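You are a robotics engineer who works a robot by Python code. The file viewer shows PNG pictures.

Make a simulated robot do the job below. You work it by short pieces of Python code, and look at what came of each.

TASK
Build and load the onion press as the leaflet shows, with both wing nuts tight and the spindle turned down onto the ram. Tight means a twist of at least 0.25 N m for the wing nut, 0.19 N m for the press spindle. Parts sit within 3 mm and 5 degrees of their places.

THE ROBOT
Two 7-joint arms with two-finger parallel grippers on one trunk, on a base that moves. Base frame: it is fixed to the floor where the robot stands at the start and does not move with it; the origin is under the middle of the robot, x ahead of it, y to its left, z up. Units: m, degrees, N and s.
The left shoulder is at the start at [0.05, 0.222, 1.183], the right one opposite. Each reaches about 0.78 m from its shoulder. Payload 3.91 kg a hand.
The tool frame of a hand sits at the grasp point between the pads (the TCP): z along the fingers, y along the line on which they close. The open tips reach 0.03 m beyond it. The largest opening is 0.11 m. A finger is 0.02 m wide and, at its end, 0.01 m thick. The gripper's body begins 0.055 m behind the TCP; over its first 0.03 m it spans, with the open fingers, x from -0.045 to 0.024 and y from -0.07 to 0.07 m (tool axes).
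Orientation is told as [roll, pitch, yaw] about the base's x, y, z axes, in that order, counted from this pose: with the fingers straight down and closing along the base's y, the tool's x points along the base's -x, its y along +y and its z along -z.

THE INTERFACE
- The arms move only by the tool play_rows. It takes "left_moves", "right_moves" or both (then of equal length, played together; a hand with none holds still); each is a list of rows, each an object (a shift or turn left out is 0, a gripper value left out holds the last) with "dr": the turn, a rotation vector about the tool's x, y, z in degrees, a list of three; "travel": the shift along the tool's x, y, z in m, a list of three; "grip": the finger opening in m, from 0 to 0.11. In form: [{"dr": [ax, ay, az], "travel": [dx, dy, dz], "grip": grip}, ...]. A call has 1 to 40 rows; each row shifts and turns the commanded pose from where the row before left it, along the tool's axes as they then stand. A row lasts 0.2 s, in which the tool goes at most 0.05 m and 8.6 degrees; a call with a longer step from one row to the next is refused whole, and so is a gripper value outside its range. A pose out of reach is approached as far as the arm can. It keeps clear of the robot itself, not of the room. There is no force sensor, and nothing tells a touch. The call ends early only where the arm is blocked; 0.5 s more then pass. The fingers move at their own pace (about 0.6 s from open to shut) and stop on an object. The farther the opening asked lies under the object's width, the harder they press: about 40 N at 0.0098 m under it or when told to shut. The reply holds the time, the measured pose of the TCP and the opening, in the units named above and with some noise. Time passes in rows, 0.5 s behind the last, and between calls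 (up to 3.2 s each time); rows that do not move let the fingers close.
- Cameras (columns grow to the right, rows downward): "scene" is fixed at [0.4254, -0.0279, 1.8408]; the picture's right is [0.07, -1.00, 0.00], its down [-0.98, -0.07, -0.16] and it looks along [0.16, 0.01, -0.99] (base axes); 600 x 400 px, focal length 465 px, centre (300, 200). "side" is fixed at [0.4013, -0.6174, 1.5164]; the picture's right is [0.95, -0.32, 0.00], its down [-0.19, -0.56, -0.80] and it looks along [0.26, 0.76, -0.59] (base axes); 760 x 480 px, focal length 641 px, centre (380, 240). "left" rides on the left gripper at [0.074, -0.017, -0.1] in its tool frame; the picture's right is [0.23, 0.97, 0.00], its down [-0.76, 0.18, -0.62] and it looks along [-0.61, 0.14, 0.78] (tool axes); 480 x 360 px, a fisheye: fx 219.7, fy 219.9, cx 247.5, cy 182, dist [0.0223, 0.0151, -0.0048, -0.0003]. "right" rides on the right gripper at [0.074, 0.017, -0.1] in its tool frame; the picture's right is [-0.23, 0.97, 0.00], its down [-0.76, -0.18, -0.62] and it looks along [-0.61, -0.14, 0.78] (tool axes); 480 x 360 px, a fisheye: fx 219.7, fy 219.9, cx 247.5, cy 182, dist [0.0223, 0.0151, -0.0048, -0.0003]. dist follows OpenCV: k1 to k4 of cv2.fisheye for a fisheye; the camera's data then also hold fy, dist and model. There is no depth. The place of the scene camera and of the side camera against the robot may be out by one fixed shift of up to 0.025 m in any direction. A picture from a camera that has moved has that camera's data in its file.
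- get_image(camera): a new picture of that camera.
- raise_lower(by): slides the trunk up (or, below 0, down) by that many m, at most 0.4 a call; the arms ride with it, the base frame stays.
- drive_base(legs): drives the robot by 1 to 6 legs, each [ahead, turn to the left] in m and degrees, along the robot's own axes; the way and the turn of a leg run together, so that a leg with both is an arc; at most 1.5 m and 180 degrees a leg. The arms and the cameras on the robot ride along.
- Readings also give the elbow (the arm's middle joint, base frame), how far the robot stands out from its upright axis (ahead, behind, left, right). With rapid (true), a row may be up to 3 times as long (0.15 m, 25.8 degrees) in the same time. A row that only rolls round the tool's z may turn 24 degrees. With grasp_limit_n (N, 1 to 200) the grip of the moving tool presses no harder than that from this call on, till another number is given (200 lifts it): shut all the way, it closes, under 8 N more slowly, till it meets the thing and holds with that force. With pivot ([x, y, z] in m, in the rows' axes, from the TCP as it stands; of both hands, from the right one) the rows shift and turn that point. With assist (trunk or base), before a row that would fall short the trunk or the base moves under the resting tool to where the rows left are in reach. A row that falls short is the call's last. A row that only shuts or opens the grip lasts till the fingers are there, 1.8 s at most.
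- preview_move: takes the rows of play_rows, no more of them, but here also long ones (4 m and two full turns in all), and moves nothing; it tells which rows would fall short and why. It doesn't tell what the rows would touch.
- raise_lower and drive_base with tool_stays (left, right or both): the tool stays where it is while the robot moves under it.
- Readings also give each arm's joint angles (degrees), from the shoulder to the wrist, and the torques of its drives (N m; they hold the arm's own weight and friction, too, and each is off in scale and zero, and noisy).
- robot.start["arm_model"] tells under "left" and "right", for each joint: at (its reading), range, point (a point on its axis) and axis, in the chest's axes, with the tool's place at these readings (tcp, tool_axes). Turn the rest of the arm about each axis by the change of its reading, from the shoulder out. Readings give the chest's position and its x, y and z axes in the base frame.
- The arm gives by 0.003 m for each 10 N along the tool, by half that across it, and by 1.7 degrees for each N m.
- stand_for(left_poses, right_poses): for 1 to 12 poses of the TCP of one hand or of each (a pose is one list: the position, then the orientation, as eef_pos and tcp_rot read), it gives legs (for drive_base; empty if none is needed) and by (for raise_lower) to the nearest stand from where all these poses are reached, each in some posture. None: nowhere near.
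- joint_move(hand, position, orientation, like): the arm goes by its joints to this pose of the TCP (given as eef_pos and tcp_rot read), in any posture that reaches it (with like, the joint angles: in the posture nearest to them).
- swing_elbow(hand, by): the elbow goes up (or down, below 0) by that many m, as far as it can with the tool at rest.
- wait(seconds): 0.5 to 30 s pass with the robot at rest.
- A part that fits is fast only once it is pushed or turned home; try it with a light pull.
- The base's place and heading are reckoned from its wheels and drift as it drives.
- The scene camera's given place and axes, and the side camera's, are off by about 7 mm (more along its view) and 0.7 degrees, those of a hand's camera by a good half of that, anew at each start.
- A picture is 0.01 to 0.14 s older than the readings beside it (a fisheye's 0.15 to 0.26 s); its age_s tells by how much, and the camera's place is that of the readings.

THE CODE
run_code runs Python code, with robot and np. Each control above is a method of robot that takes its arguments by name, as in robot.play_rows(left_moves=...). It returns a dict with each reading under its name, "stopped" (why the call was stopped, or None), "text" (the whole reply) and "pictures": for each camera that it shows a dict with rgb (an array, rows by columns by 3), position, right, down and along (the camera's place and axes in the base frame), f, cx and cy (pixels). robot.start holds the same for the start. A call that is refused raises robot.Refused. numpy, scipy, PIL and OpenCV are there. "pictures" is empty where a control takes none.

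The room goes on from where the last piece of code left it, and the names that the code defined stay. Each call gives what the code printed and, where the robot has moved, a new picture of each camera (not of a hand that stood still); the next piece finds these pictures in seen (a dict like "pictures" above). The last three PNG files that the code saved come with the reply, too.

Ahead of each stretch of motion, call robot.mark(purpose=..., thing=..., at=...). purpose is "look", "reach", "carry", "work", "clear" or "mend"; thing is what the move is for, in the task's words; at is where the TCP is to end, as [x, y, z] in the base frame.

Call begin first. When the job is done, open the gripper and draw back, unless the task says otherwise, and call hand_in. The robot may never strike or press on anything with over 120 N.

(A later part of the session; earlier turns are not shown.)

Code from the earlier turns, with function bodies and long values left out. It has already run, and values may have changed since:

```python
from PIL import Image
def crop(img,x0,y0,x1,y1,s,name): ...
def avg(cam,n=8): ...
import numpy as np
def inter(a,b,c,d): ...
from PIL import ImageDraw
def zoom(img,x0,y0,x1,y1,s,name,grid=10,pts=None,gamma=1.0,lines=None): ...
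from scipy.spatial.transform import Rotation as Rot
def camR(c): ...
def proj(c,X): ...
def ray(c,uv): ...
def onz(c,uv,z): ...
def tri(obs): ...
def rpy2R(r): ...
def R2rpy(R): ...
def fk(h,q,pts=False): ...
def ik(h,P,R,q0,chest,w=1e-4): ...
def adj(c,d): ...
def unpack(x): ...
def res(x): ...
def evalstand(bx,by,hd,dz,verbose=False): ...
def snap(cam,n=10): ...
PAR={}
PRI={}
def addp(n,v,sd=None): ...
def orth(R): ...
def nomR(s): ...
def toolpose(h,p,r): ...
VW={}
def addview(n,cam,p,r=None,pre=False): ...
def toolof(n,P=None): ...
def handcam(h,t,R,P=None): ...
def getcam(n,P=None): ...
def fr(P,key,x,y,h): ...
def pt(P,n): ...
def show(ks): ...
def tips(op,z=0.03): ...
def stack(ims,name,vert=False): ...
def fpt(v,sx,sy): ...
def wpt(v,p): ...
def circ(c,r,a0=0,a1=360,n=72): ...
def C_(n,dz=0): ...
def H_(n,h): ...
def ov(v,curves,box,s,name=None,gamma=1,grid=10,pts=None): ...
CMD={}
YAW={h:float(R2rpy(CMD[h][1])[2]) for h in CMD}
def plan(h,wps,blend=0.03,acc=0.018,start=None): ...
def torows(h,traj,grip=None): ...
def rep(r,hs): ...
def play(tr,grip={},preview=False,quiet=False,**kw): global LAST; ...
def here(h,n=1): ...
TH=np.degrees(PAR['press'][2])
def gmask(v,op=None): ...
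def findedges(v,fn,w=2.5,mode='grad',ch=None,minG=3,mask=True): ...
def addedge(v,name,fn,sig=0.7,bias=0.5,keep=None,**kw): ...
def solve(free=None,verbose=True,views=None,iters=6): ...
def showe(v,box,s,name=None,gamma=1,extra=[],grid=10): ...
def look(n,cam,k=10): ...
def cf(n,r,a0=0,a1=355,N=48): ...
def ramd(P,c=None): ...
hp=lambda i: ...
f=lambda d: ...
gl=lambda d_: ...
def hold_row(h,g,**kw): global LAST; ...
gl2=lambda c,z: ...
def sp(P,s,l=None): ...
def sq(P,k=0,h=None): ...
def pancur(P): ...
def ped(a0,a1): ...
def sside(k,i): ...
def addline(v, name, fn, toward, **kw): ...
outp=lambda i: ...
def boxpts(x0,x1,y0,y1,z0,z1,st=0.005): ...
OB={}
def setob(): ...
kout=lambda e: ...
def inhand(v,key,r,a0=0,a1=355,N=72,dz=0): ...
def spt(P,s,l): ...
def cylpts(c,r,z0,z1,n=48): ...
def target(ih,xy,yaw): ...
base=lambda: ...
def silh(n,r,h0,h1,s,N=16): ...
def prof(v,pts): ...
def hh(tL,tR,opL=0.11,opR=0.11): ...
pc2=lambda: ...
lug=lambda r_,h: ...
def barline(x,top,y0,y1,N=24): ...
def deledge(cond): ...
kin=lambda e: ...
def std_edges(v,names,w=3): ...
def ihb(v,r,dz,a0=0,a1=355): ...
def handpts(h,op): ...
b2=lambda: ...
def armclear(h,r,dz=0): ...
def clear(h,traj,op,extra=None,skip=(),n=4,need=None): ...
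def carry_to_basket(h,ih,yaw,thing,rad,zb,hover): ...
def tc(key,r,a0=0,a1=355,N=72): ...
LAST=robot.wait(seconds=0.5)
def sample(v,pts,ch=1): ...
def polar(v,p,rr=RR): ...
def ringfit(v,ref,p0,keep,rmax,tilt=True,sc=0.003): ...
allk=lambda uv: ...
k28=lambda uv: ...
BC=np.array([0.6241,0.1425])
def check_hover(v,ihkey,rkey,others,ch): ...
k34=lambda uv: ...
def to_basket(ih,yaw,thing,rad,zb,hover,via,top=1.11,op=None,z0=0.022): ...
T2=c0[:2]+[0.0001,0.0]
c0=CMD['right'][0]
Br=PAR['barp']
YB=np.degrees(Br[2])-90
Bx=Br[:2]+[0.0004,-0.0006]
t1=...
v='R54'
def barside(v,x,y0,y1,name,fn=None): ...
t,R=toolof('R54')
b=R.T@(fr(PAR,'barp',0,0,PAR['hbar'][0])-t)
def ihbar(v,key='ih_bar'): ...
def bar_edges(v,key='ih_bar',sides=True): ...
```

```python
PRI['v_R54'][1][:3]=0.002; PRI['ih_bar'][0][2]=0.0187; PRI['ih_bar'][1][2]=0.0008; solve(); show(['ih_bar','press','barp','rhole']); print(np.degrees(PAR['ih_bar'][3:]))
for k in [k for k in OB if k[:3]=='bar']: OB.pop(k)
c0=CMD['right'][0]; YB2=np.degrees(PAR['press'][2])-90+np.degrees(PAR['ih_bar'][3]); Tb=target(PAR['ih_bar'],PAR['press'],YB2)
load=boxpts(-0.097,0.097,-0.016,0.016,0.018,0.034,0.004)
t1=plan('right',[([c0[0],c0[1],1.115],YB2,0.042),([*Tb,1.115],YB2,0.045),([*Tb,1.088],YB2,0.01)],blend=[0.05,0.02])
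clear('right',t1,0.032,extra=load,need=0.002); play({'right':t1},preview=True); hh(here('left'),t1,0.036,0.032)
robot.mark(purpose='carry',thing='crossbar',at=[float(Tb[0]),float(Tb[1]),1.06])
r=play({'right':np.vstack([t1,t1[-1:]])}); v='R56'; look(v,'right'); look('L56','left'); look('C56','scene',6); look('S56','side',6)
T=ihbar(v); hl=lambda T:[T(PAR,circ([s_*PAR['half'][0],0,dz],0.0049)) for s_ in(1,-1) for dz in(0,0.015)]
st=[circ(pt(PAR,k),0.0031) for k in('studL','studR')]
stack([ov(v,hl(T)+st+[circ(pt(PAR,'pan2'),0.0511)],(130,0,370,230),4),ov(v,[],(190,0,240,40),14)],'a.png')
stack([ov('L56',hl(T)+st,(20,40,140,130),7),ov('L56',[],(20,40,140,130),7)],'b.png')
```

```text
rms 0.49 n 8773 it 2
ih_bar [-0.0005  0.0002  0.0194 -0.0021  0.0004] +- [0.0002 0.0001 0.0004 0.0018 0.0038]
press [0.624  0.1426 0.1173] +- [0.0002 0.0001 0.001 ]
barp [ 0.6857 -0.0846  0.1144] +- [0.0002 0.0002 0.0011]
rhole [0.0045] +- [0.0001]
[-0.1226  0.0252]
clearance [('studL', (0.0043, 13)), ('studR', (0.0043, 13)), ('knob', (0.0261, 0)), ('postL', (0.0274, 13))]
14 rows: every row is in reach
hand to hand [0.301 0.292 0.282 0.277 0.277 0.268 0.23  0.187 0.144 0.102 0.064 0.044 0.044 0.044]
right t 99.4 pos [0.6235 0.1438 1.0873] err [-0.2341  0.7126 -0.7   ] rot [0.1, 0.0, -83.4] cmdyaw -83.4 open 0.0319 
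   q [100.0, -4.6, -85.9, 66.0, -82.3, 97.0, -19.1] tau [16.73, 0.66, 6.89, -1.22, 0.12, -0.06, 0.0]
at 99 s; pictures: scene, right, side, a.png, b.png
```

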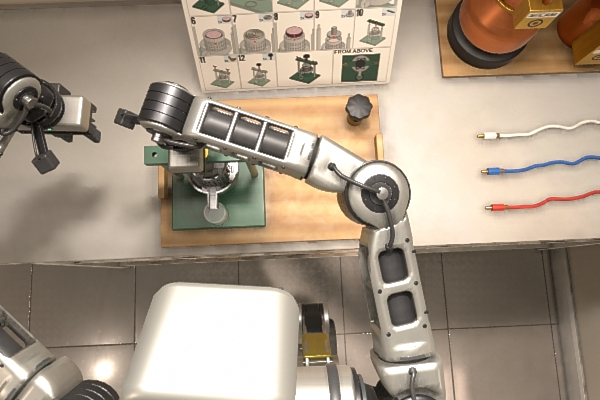

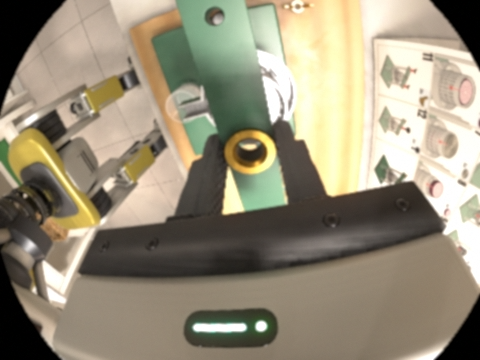

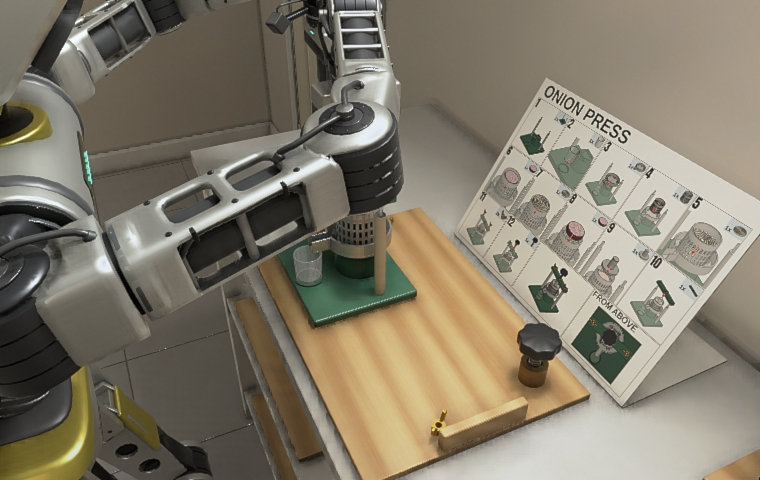

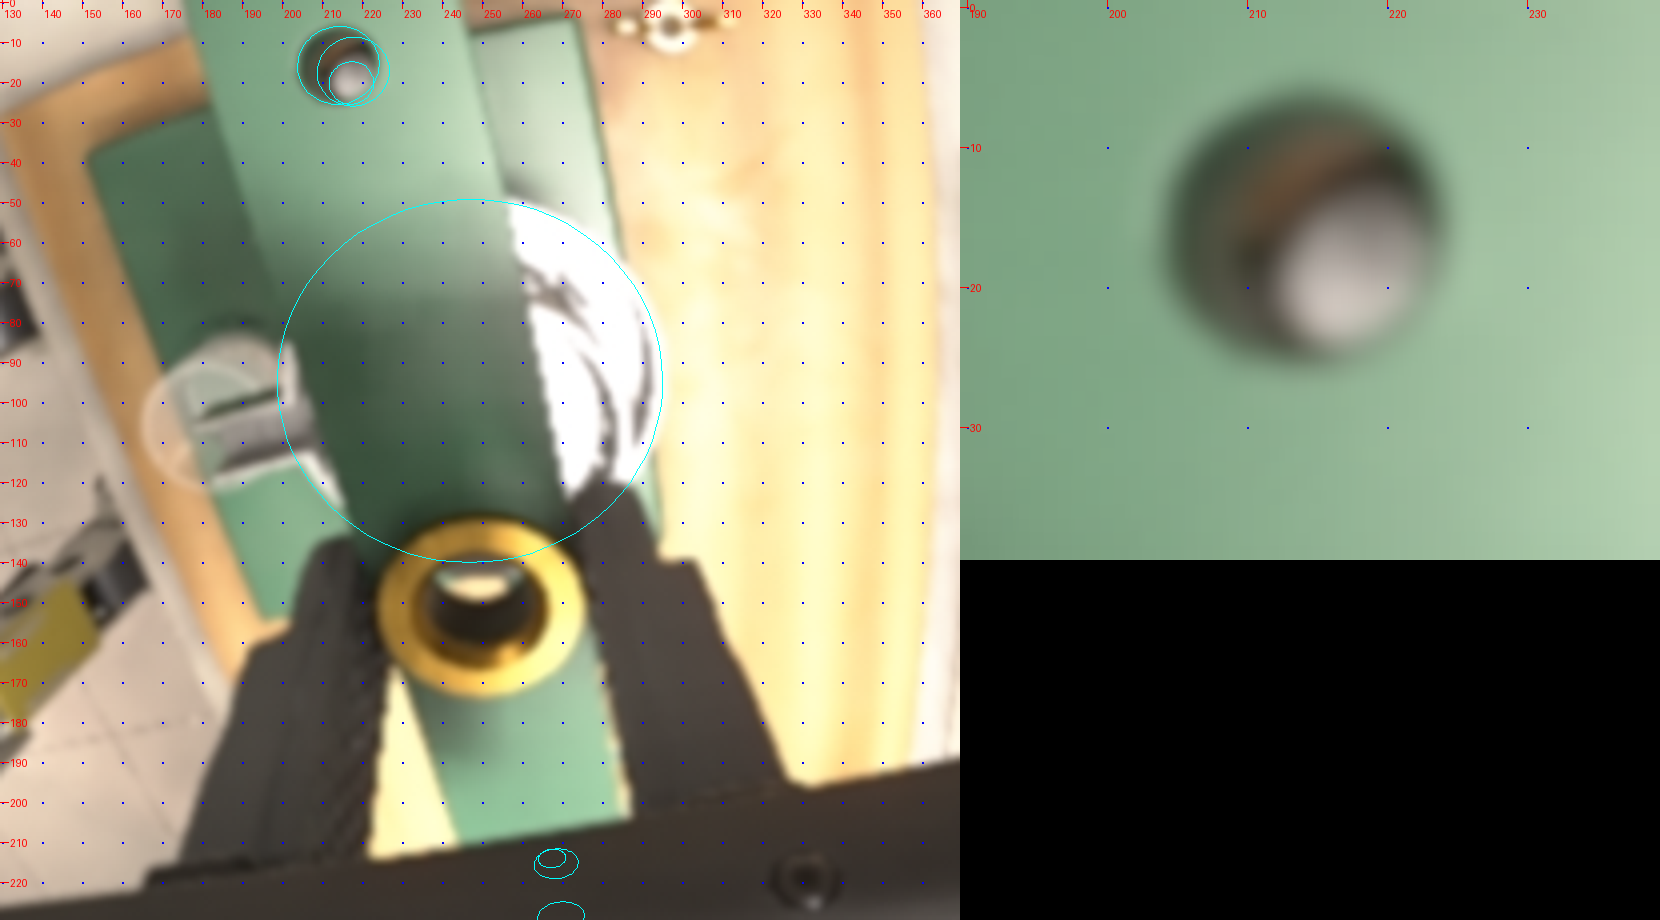

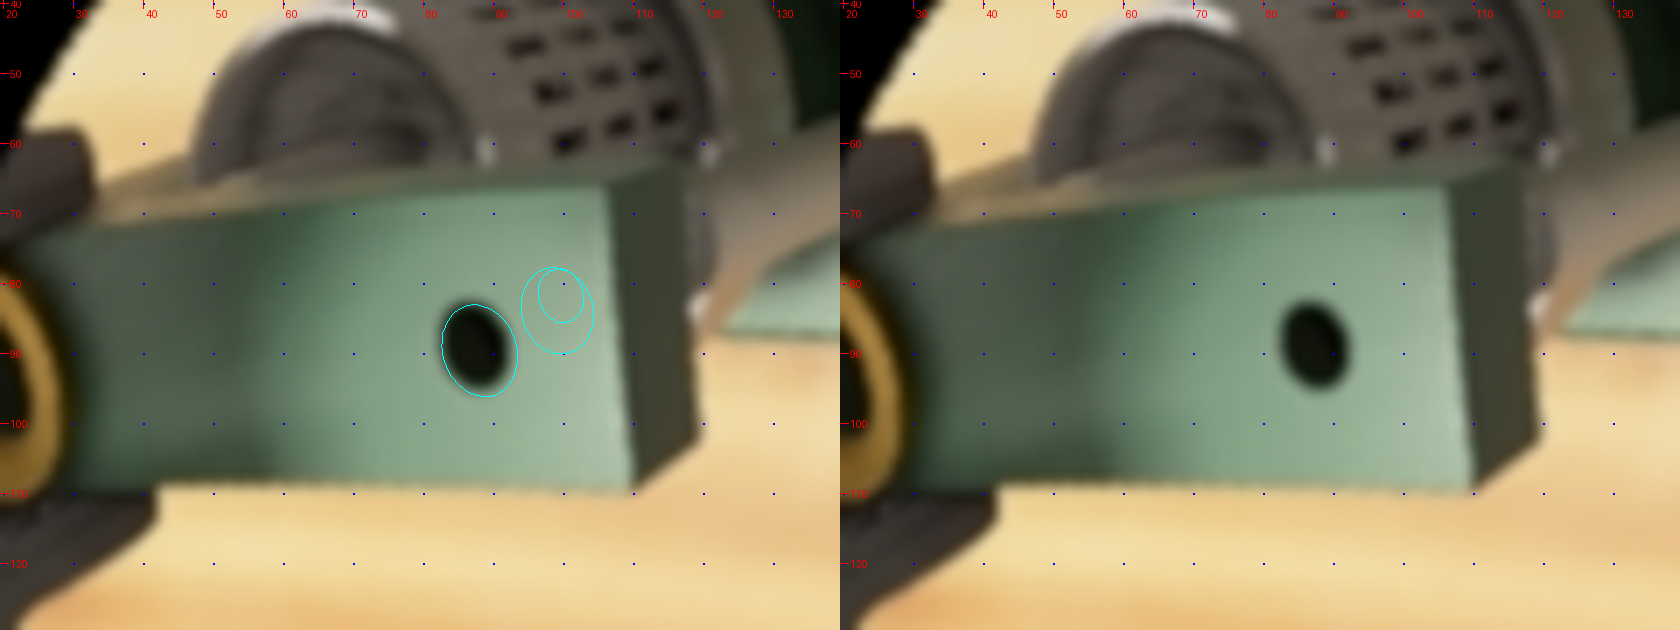

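```python
import inspect
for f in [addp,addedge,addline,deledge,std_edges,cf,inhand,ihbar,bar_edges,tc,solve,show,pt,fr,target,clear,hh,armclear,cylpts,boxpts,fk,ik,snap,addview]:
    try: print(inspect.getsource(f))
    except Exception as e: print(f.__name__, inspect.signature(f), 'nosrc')
print(list(OB.keys()) if isinstance(OB,dict) else len(OB))
print({k:np.round(v,4) for k,v in PAR.items() if not k.startswith('v_')})
stack([Image.fromarray(VW['R56'][1]['rgb']).resize((960,720),Image.BICUBIC),Image.fromarray(VW['L56'][1]['rgb']).resize((960,720),Image.BICUBIC)],'a.png')
Image.fromarray(VW['C56'][1]['rgb']).resize((1200,800),Image.BICUBIC).save('b.png')
```

```text
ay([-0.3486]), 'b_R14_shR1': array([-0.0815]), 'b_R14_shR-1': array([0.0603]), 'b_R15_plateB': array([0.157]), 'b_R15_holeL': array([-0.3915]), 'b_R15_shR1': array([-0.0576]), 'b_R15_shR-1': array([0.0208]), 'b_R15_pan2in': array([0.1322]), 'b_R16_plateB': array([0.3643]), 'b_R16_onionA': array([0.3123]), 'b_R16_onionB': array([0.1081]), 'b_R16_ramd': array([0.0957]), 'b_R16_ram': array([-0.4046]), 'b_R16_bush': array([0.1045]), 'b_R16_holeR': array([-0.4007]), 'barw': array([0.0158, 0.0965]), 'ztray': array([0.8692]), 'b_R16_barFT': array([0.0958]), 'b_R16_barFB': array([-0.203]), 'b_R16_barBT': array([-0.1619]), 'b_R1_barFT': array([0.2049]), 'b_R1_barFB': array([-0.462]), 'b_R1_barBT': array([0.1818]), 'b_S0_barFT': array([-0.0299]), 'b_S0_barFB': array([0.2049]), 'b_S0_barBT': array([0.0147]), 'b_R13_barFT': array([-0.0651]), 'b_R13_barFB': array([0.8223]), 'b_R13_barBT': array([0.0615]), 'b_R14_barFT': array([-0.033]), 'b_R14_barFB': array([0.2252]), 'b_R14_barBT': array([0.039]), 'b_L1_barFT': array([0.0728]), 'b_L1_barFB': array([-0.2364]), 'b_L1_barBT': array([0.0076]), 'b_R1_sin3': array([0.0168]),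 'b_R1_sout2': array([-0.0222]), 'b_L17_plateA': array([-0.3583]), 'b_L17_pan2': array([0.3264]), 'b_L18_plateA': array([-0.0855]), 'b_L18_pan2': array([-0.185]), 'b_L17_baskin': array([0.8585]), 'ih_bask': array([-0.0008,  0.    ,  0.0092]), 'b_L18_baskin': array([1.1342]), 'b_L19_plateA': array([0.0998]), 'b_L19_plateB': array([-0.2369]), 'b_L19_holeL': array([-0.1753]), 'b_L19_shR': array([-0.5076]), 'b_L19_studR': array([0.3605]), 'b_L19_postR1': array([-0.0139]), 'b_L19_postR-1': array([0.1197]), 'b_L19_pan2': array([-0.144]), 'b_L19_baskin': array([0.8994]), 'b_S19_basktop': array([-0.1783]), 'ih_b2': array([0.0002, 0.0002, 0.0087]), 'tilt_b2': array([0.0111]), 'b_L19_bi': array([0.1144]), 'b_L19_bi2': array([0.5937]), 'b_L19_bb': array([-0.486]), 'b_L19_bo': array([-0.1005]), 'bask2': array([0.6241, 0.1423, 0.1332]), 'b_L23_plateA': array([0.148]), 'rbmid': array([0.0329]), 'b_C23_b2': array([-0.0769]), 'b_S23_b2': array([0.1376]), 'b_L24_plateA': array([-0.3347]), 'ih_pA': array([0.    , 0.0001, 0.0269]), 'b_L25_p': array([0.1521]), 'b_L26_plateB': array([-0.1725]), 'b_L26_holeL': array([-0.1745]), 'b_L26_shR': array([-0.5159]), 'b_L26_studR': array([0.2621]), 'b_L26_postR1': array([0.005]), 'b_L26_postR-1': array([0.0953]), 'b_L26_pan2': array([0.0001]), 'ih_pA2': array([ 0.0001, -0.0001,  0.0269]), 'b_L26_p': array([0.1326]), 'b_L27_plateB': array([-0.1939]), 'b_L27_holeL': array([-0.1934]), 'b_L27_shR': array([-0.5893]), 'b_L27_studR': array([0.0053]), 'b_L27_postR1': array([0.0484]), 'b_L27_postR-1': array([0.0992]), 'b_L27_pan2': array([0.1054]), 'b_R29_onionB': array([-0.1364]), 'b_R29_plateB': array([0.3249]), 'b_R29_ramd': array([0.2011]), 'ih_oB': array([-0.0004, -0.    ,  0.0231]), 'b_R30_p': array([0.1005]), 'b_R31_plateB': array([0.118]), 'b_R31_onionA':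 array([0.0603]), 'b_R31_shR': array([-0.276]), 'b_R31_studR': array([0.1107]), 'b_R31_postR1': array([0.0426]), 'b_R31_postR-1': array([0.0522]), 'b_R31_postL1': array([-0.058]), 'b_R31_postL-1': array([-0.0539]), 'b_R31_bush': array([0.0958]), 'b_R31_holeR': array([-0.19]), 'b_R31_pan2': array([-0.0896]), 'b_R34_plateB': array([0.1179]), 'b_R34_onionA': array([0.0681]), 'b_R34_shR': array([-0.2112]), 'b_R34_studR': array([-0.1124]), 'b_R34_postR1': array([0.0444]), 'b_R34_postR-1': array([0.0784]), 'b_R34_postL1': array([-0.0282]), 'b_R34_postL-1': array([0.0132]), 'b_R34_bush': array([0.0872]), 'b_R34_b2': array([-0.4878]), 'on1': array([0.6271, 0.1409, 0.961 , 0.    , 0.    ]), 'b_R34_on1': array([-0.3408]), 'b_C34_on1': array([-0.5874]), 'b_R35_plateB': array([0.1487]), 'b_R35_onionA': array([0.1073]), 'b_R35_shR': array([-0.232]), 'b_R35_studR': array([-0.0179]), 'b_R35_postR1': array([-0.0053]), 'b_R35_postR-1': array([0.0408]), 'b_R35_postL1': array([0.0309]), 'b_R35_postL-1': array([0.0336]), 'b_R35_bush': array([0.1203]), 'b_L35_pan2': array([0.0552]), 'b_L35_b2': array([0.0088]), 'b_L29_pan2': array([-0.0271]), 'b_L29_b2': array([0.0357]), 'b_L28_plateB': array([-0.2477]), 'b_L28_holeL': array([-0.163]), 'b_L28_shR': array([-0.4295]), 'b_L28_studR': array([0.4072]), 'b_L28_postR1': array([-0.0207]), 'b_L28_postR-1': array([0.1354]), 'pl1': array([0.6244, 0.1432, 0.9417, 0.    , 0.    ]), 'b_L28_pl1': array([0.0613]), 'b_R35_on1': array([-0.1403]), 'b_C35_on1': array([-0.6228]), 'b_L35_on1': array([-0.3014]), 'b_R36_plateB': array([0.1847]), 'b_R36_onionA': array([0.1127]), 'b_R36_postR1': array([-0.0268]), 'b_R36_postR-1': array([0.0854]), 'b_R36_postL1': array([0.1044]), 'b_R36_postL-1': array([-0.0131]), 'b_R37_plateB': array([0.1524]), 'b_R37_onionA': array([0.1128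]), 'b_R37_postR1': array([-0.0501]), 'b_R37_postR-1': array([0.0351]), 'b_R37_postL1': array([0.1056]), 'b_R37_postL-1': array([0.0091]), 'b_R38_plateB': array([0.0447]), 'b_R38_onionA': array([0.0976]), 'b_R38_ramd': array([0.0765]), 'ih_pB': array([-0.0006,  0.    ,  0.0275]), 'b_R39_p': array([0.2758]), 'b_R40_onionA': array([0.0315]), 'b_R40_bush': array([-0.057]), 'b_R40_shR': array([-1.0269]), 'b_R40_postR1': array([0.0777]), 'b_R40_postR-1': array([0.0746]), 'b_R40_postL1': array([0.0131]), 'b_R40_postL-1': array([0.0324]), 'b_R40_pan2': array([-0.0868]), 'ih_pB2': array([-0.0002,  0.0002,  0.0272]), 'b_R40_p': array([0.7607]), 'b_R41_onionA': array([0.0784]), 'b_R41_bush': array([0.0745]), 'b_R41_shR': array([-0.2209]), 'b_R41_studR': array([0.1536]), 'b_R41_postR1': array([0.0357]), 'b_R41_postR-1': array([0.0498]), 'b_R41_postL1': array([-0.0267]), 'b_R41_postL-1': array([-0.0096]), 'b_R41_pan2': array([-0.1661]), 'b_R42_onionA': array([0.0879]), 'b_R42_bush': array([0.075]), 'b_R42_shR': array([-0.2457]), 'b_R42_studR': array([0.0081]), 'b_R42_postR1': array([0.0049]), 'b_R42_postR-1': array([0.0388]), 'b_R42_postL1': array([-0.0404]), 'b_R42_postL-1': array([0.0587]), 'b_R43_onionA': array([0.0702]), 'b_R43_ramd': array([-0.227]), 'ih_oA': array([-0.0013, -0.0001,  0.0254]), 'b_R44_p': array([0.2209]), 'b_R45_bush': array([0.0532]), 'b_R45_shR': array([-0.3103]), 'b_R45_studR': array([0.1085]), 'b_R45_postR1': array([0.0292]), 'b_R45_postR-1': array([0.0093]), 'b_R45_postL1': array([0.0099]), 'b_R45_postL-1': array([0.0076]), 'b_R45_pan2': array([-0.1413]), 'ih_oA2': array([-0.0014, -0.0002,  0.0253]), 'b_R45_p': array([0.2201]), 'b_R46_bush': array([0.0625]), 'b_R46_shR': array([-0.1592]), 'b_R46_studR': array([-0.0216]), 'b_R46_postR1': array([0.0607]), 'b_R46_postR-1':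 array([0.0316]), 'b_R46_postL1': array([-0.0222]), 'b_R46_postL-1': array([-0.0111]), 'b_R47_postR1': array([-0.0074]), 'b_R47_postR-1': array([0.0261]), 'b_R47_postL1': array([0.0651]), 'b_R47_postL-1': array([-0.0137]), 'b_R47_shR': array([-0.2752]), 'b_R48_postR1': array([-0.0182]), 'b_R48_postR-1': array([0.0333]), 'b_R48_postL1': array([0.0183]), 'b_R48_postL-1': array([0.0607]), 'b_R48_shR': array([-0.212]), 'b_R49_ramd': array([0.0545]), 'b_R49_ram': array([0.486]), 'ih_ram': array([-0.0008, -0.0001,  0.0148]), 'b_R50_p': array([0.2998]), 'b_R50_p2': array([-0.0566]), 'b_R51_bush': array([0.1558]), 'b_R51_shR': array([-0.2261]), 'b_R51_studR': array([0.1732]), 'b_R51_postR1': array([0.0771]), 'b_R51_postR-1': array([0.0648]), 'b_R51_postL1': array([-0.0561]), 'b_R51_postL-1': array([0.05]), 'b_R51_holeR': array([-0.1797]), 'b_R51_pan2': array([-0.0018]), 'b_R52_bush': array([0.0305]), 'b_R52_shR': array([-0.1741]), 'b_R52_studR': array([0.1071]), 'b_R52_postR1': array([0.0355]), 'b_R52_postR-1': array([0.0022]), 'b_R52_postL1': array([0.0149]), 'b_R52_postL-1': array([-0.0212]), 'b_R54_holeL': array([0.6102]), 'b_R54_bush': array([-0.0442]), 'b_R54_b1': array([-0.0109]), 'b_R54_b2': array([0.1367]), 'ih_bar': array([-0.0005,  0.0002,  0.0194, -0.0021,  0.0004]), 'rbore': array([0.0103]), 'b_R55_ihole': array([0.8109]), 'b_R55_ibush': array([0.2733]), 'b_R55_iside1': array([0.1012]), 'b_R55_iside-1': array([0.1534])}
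at 99 s; pictures: a.png, b.png
```

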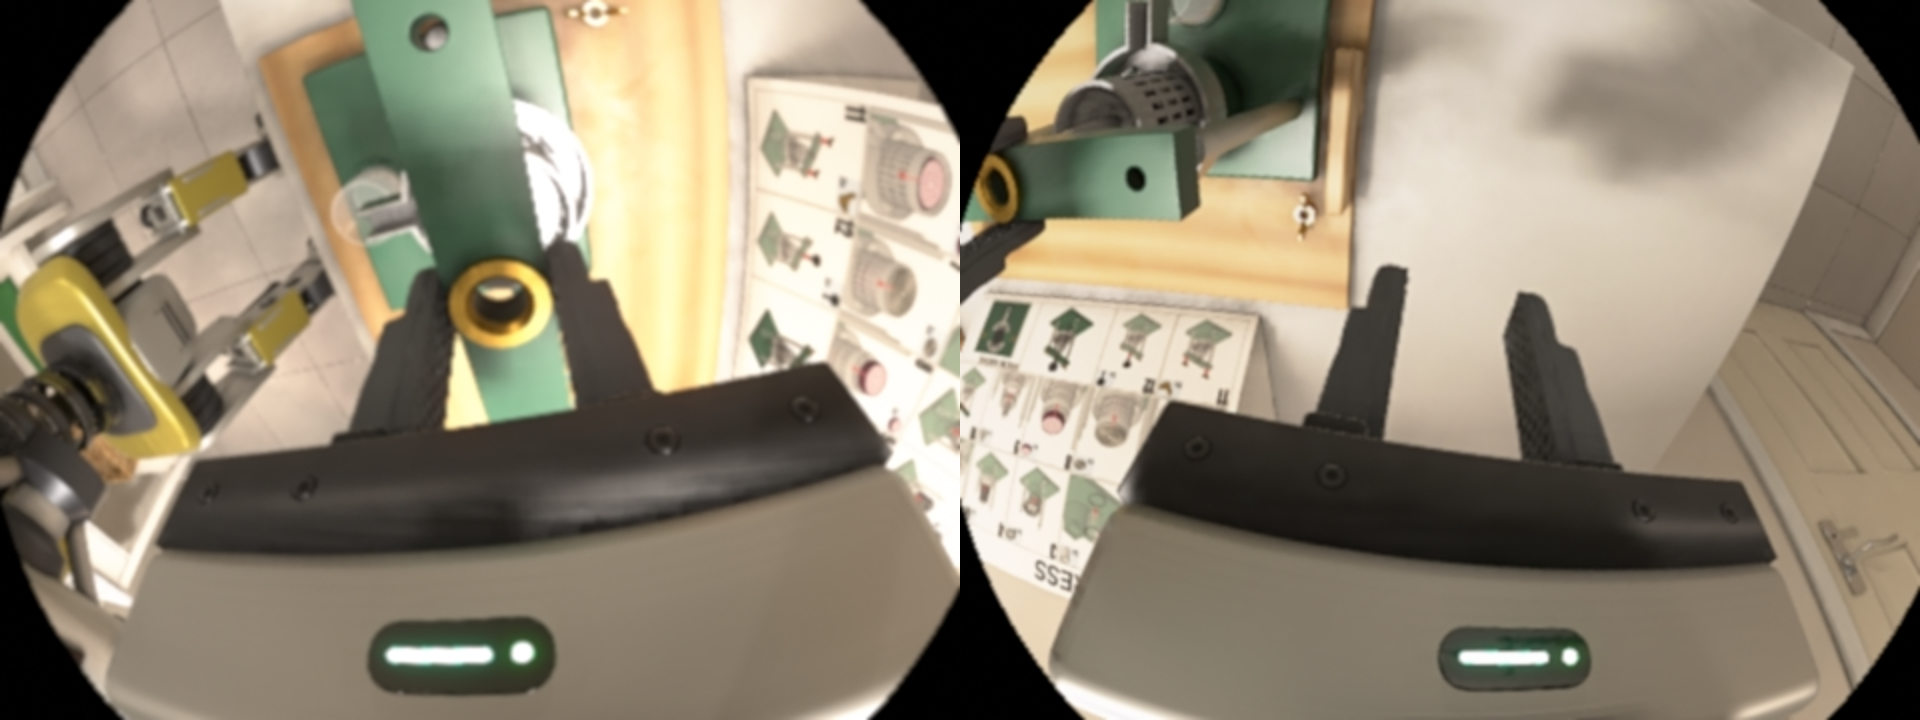

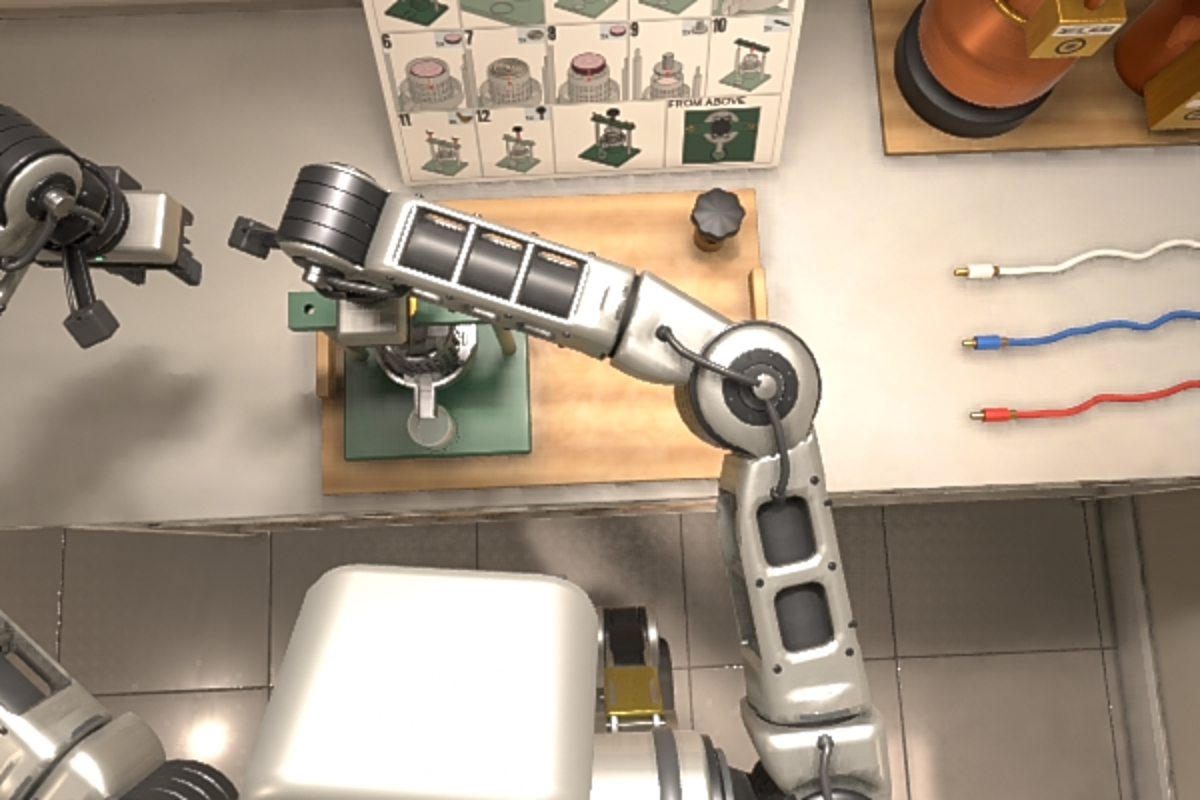

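```python
bar_edges('R56')
std_edges('L56',['postL'])
solve(free=['v_R56','v_L56','ih_bar'],views=['R56','L56','R55'])
show(['v_R56','v_L56','ih_bar'])
T=ihbar('R56')
for s_,n in((1,'studL'),(-1,'studR')):
    print(n,pt(PAR,n),T(PAR,[s_*PAR['half'][0],0,0]), (T(PAR,[s_*PAR['half'][0],0,0])-pt(PAR,n))*1000)
ex=[circ(pt(PAR,'studL'),0.0029),circ(pt(PAR,'shL'),0.0077),T(PAR,circ([0.078,0,0.0147],0.0048)),T(PAR,circ([0.078,0,0.0],0.0048))]
a=ov('R56',ex,(190,0,245,45),14,gamma=0.7)
b=ov('R56',[],(190,0,245,45),14,gamma=0.7)
stack([a,b],'a.png')
a=ov('L56',ex,(60,40,160,120),8,gamma=0.7)
b=ov('L56',[],(60,40,160,120),8,gamma=0.7)
stack([a,b],'b.png')
Image.fromarray(VW['S56'][1]['rgb']).resize((1520,960),Image.BICUBIC).save('c.png')
```

```text
rms 0.6 n 215 it 2
v_R56 [0. 0. 0. 0. 0. 0.] +- [0.0004 0.0004 0.0004 0.0012 0.0012 0.0012]
v_L56 [ 0.     -0.      0.     -0.     -0.      0.0001] +- [0.0003 0.0004 0.0004 0.0012 0.0011 0.0012]
ih_bar [-0.0006  0.0002  0.0195 -0.0024  0.0015] +- [0.0001 0.0001 0.0002 0.0013 0.0037]
studL [0.6148 0.22   1.0506] [0.6157 0.2213 1.0685] [ 0.8195  1.309  17.9106]
studR [0.6331 0.0653 1.0506] [0.6339 0.0666 1.0684] [ 0.8281  1.31   17.8306]
at 99 s; pictures: a.png, b.png, c.png
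```

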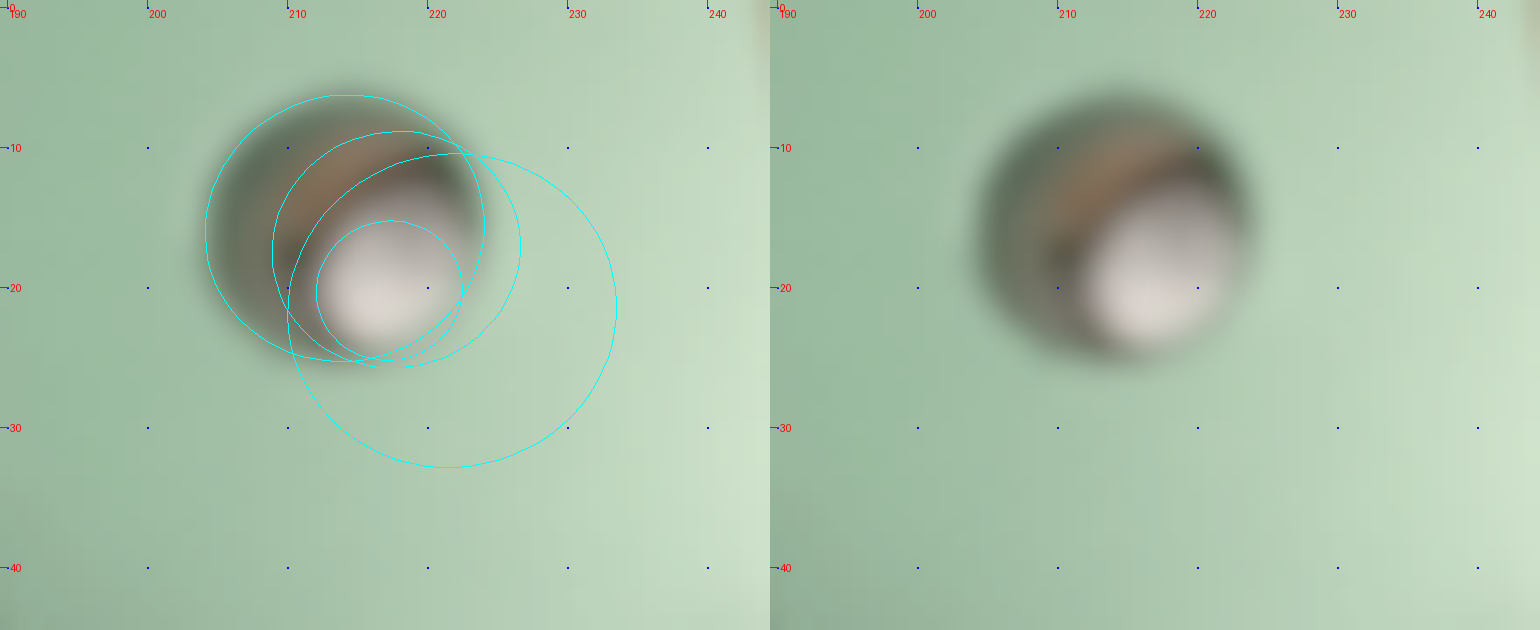

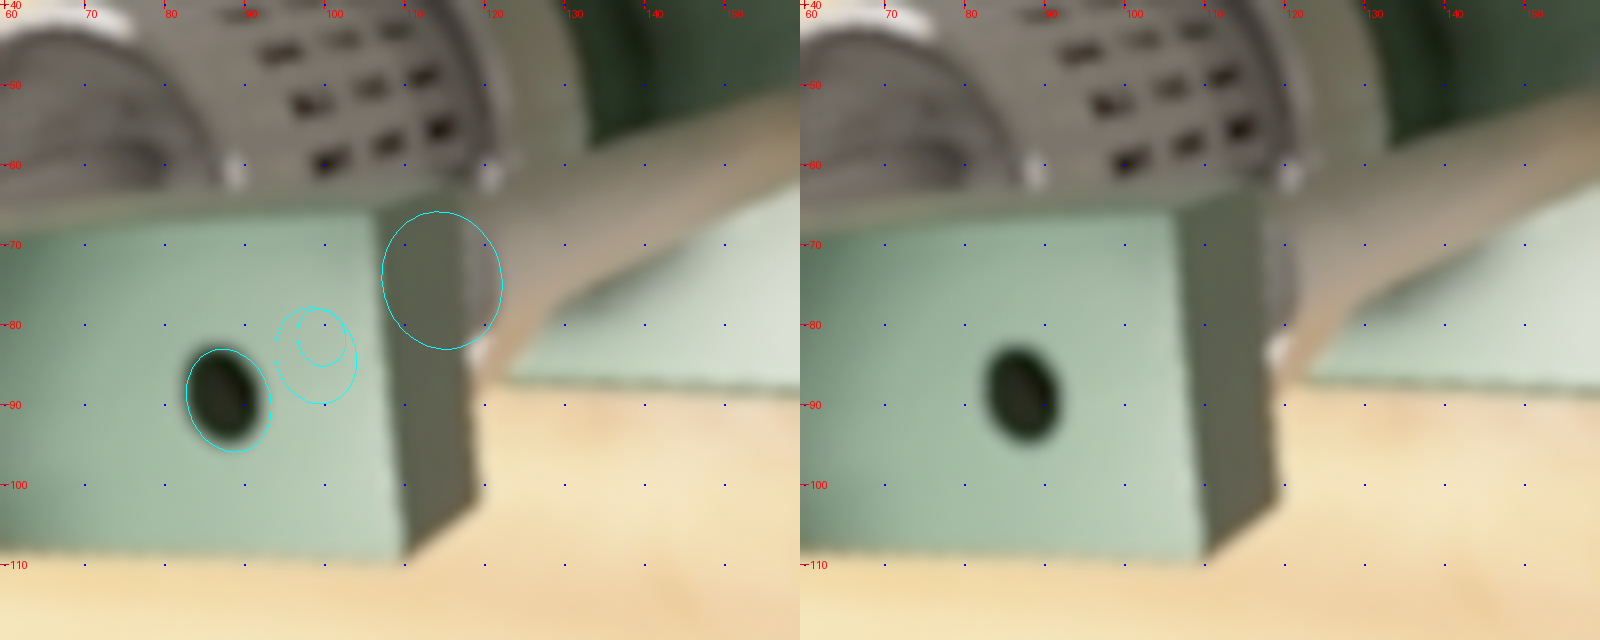

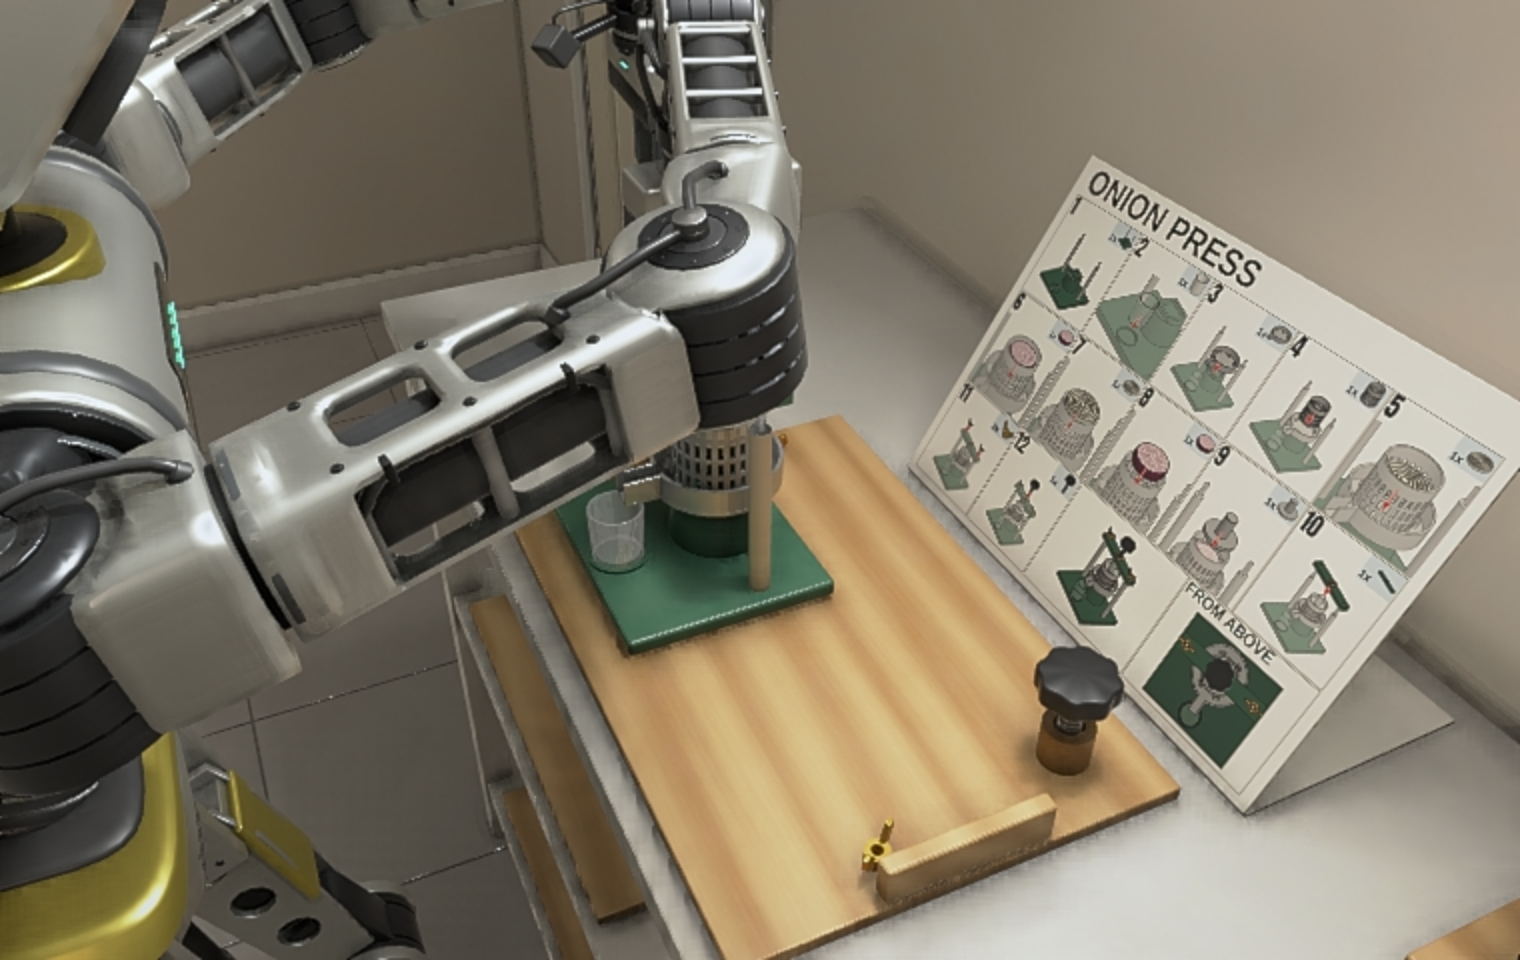

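```python
robot.mark(purpose='carry',thing='crossbar',at=[0.6233,0.1421,1.061])
y=YAW['right']
t=plan('right',[((0.6233,0.1421,1.0865),y,0.003),((0.6233,0.1421,1.078),y,0.003)],blend=0.001)
tau0=np.array(LAST['right_joint torques'])
print(tau0)
r=play({'right':t})
print(np.array(r['right_joint torques'])-tau0)
look('R57','right',6)
```

```text
[16.73  0.66  6.89 -1.22  0.12 -0.06  0.  ]
right t 100.6 pos [0.6239 0.1424 1.0785] err [0.6 0.3 0.5] rot [0.1, 0.0, -83.4] cmdyaw -83.4 open 0.0319 
   q [99.0, -4.2, -86.5, 67.0, -82.9, 96.1, -18.7] tau [16.45, 1.32, 6.91, -0.61, 0.15, -0.06, 0.06]
[-0.28  0.66  0.02  0.61  0.03  0.    0.06]
at 101 s; pictures: scene, right, side
```

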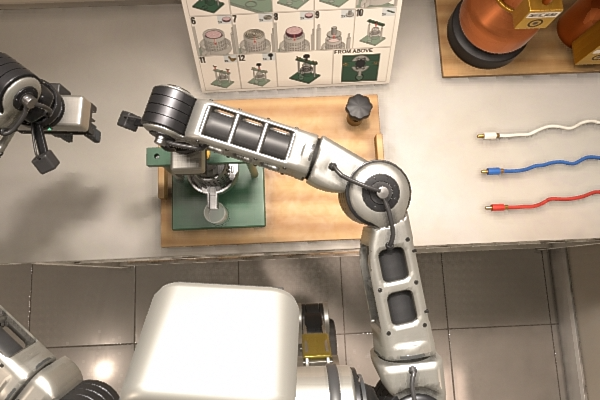

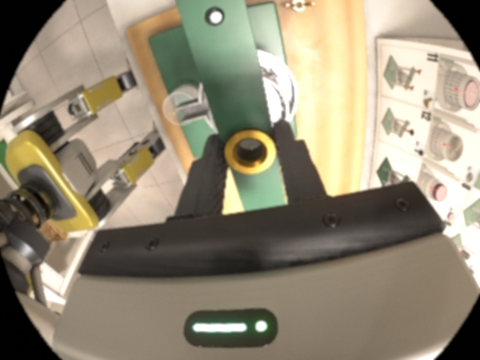

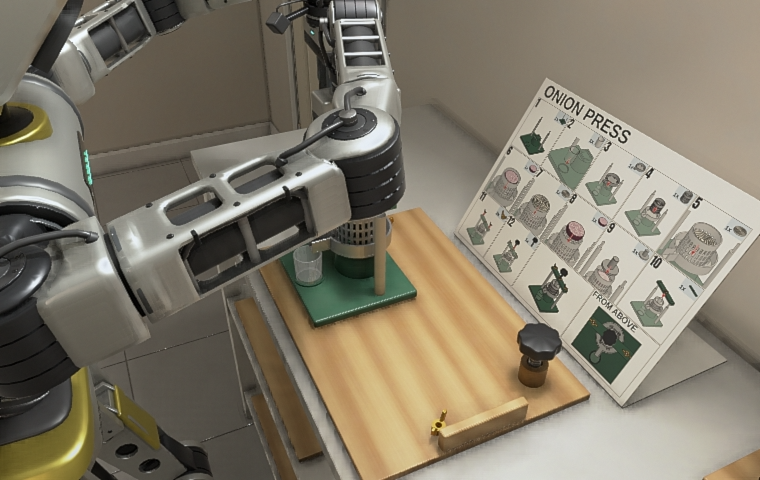

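```python
t=plan('right',[((0.6232,0.1421,1.060),y,0.007)],acc=0.004)
print(len(t))
r=play({'right':t})
print(np.array(r['right_joint torques'])-tau0)
look('R58','right',8); look('L58','left',8); look('S58','side',6); look('C58','scene',6)
a=zoom(VW['R58'][1],170,0,330,190,4,None)
b=zoom(VW['L58'][1],20,10,180,200,4,None,gamma=0.8)
stack([a,b],'a.png')
```

```text
5
right t 101.8 pos [0.6235 0.1433 1.062 ] err [0.3 1.2 2. ] rot [0.1, 0.0, -83.3] cmdyaw -83.4 open 0.0319 
   q [97.4, -4.0, -87.6, 67.7, -83.9, 94.5, -18.4] tau [14.82, 0.87, 6.0, -1.22, -0.01, -0.07, -0.05]
[-1.91  0.21 -0.89  0.   -0.13 -0.01 -0.05]
at 102 s; pictures: scene, right, side, a.png
```

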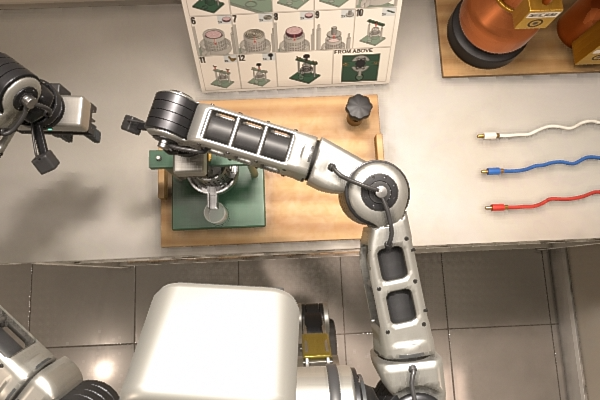

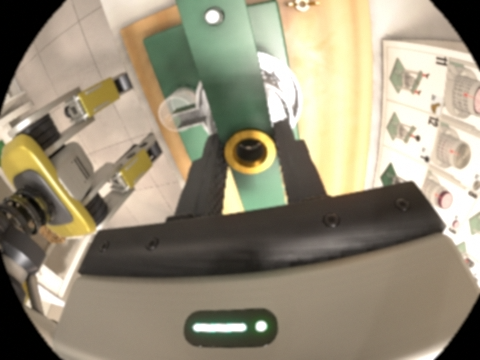

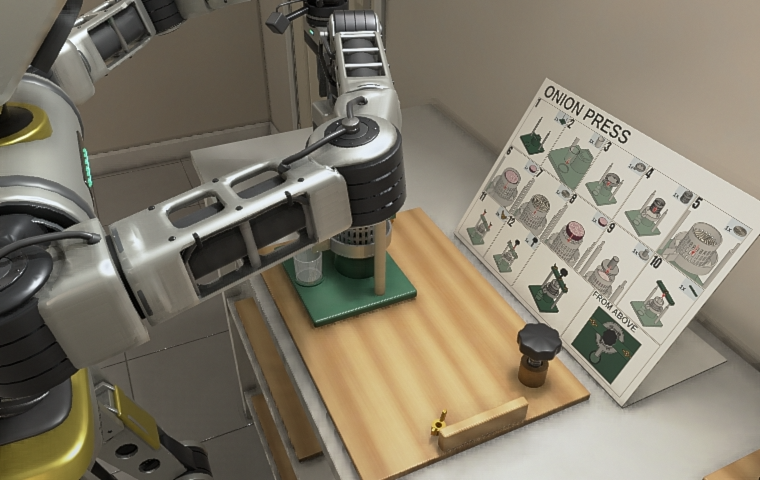

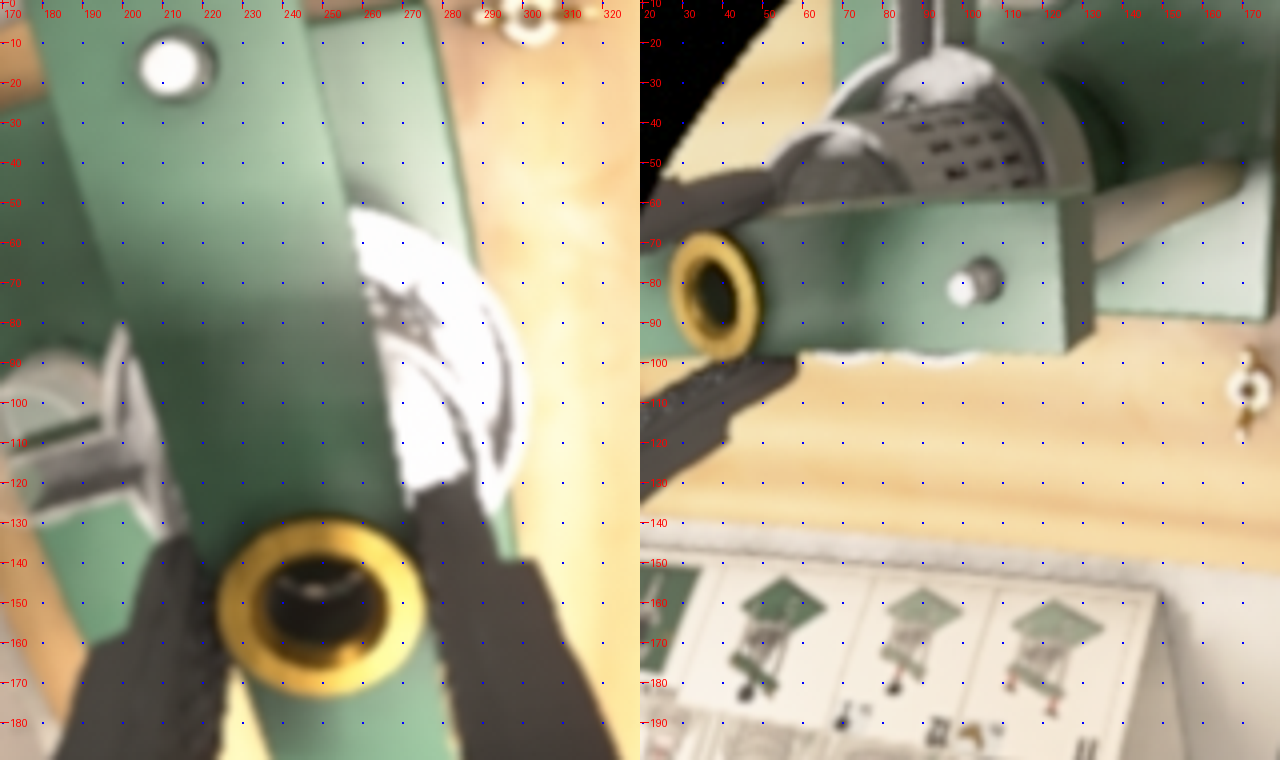

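```python
for nm in('nutL','nutR'):
    X=pt(PAR,nm); L=[]
    for v in VW:
        try: c=getcam(v)
        except Exception: continue
        uv=proj(c,X)[0]; H,W=VW[v][1]['rgb'].shape[:2]
        d=np.linalg.norm(c['position']-X)
        if 8<uv[0]<W-8 and 8<uv[1]<H-8 and (X-c['position'])@c['along']>0: L.append((round(c['f']/d),v,uv.round().astype(int).tolist(),round(float(np.degrees(np.arccos((c['position'][2]-X[2])/d))))))
    L.sort(reverse=True); print(nm,L[:24])
    ims=[]
    for s,v,uv,ang in L[:18]:
        hw=int(s*0.03); x0,y0=max(0,uv[0]-hw),max(0,uv[1]-hw)
        a=VW[v][1]['rgb'][y0:uv[1]+hw,x0:uv[0]+hw]; im=Image.new('RGB',(2*hw,2*hw)); im.paste(Image.fromarray(a),(x0-(uv[0]-hw),y0-(uv[1]-hw))); im=im.resize((300,300),Image.BICUBIC); ImageDraw.Draw(im).text((3,3),v+' %d'%ang,fill=(255,0,0)); ims.append(im)
    stack([stack(ims[i:i+6],None) for i in range(0,len(ims),6)],nm+'.png',True)
```

```text
nutL [(1138, 'L17', [322, 139], 33), (1133, 'L18', [322, 139], 33), (1001, 'L25', [363, 218], 56), (1000, 'L24', [364, 218], 56), (986, 'L16', [313, 125], 29), (925, 'L23', [354, 201], 51), (832, 'R15', [273, 206], 46), (832, 'R14', [274, 205], 45), (821, 'R36', [338, 151], 38), (819, 'R37', [337, 153], 38), (800, 'R13', [274, 196], 43), (766, 'R48', [331, 145], 36), (765, 'R47', [332, 145], 36), (761, 'R9', [348, 238], 58), (757, 'R8', [347, 236], 58), (752, 'R7', [346, 233], 57), (749, 'R4b', [345, 231], 57), (749, 'R4', [345, 231], 57), (731, 'R34', [327, 139], 34), (730, 'R35', [327, 139], 34), (730, 'R33', [327, 139], 34), (729, 'R32', [327, 138], 34), (727, 'R53', [327, 139], 34), (726, 'R42', [326, 138], 34)]
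nutR [(1409, 'R29', [156, 152], 38), (1402, 'R30', [157, 151], 37), (1155, 'R16', [172, 130], 31), (1154, 'R50', [245, 199], 43), (1151, 'R49', [245, 199], 43), (1027, 'R55', [199, 240], 55), (1023, 'R54', [200, 239], 55), (984, 'R39', [62, 177], 57), (980, 'R38', [62, 177], 57), (949, 'R5', [171, 224], 53), (948, 'R3', [173, 224], 53), (945, 'R5a', [171, 225], 53), (865, 'R12', [46, 182], 61), (865, 'R11', [46, 182], 61), (864, 'R6', [178, 201], 47), (855, 'R44', [111, 232], 61), (853, 'R43', [110, 232], 61), (821, 'R2', [184, 191], 44), (795, 'R10', [67, 159], 53), (787, 'S58', [438, 424], 38), (787, 'S56', [438, 424], 38), (787, 'S54', [438, 424], 38), (787, 'S49', [438, 424], 38), (787, 'S43', [438, 424], 38)]
at 102 s; pictures: nutL.png, nutR.png
```

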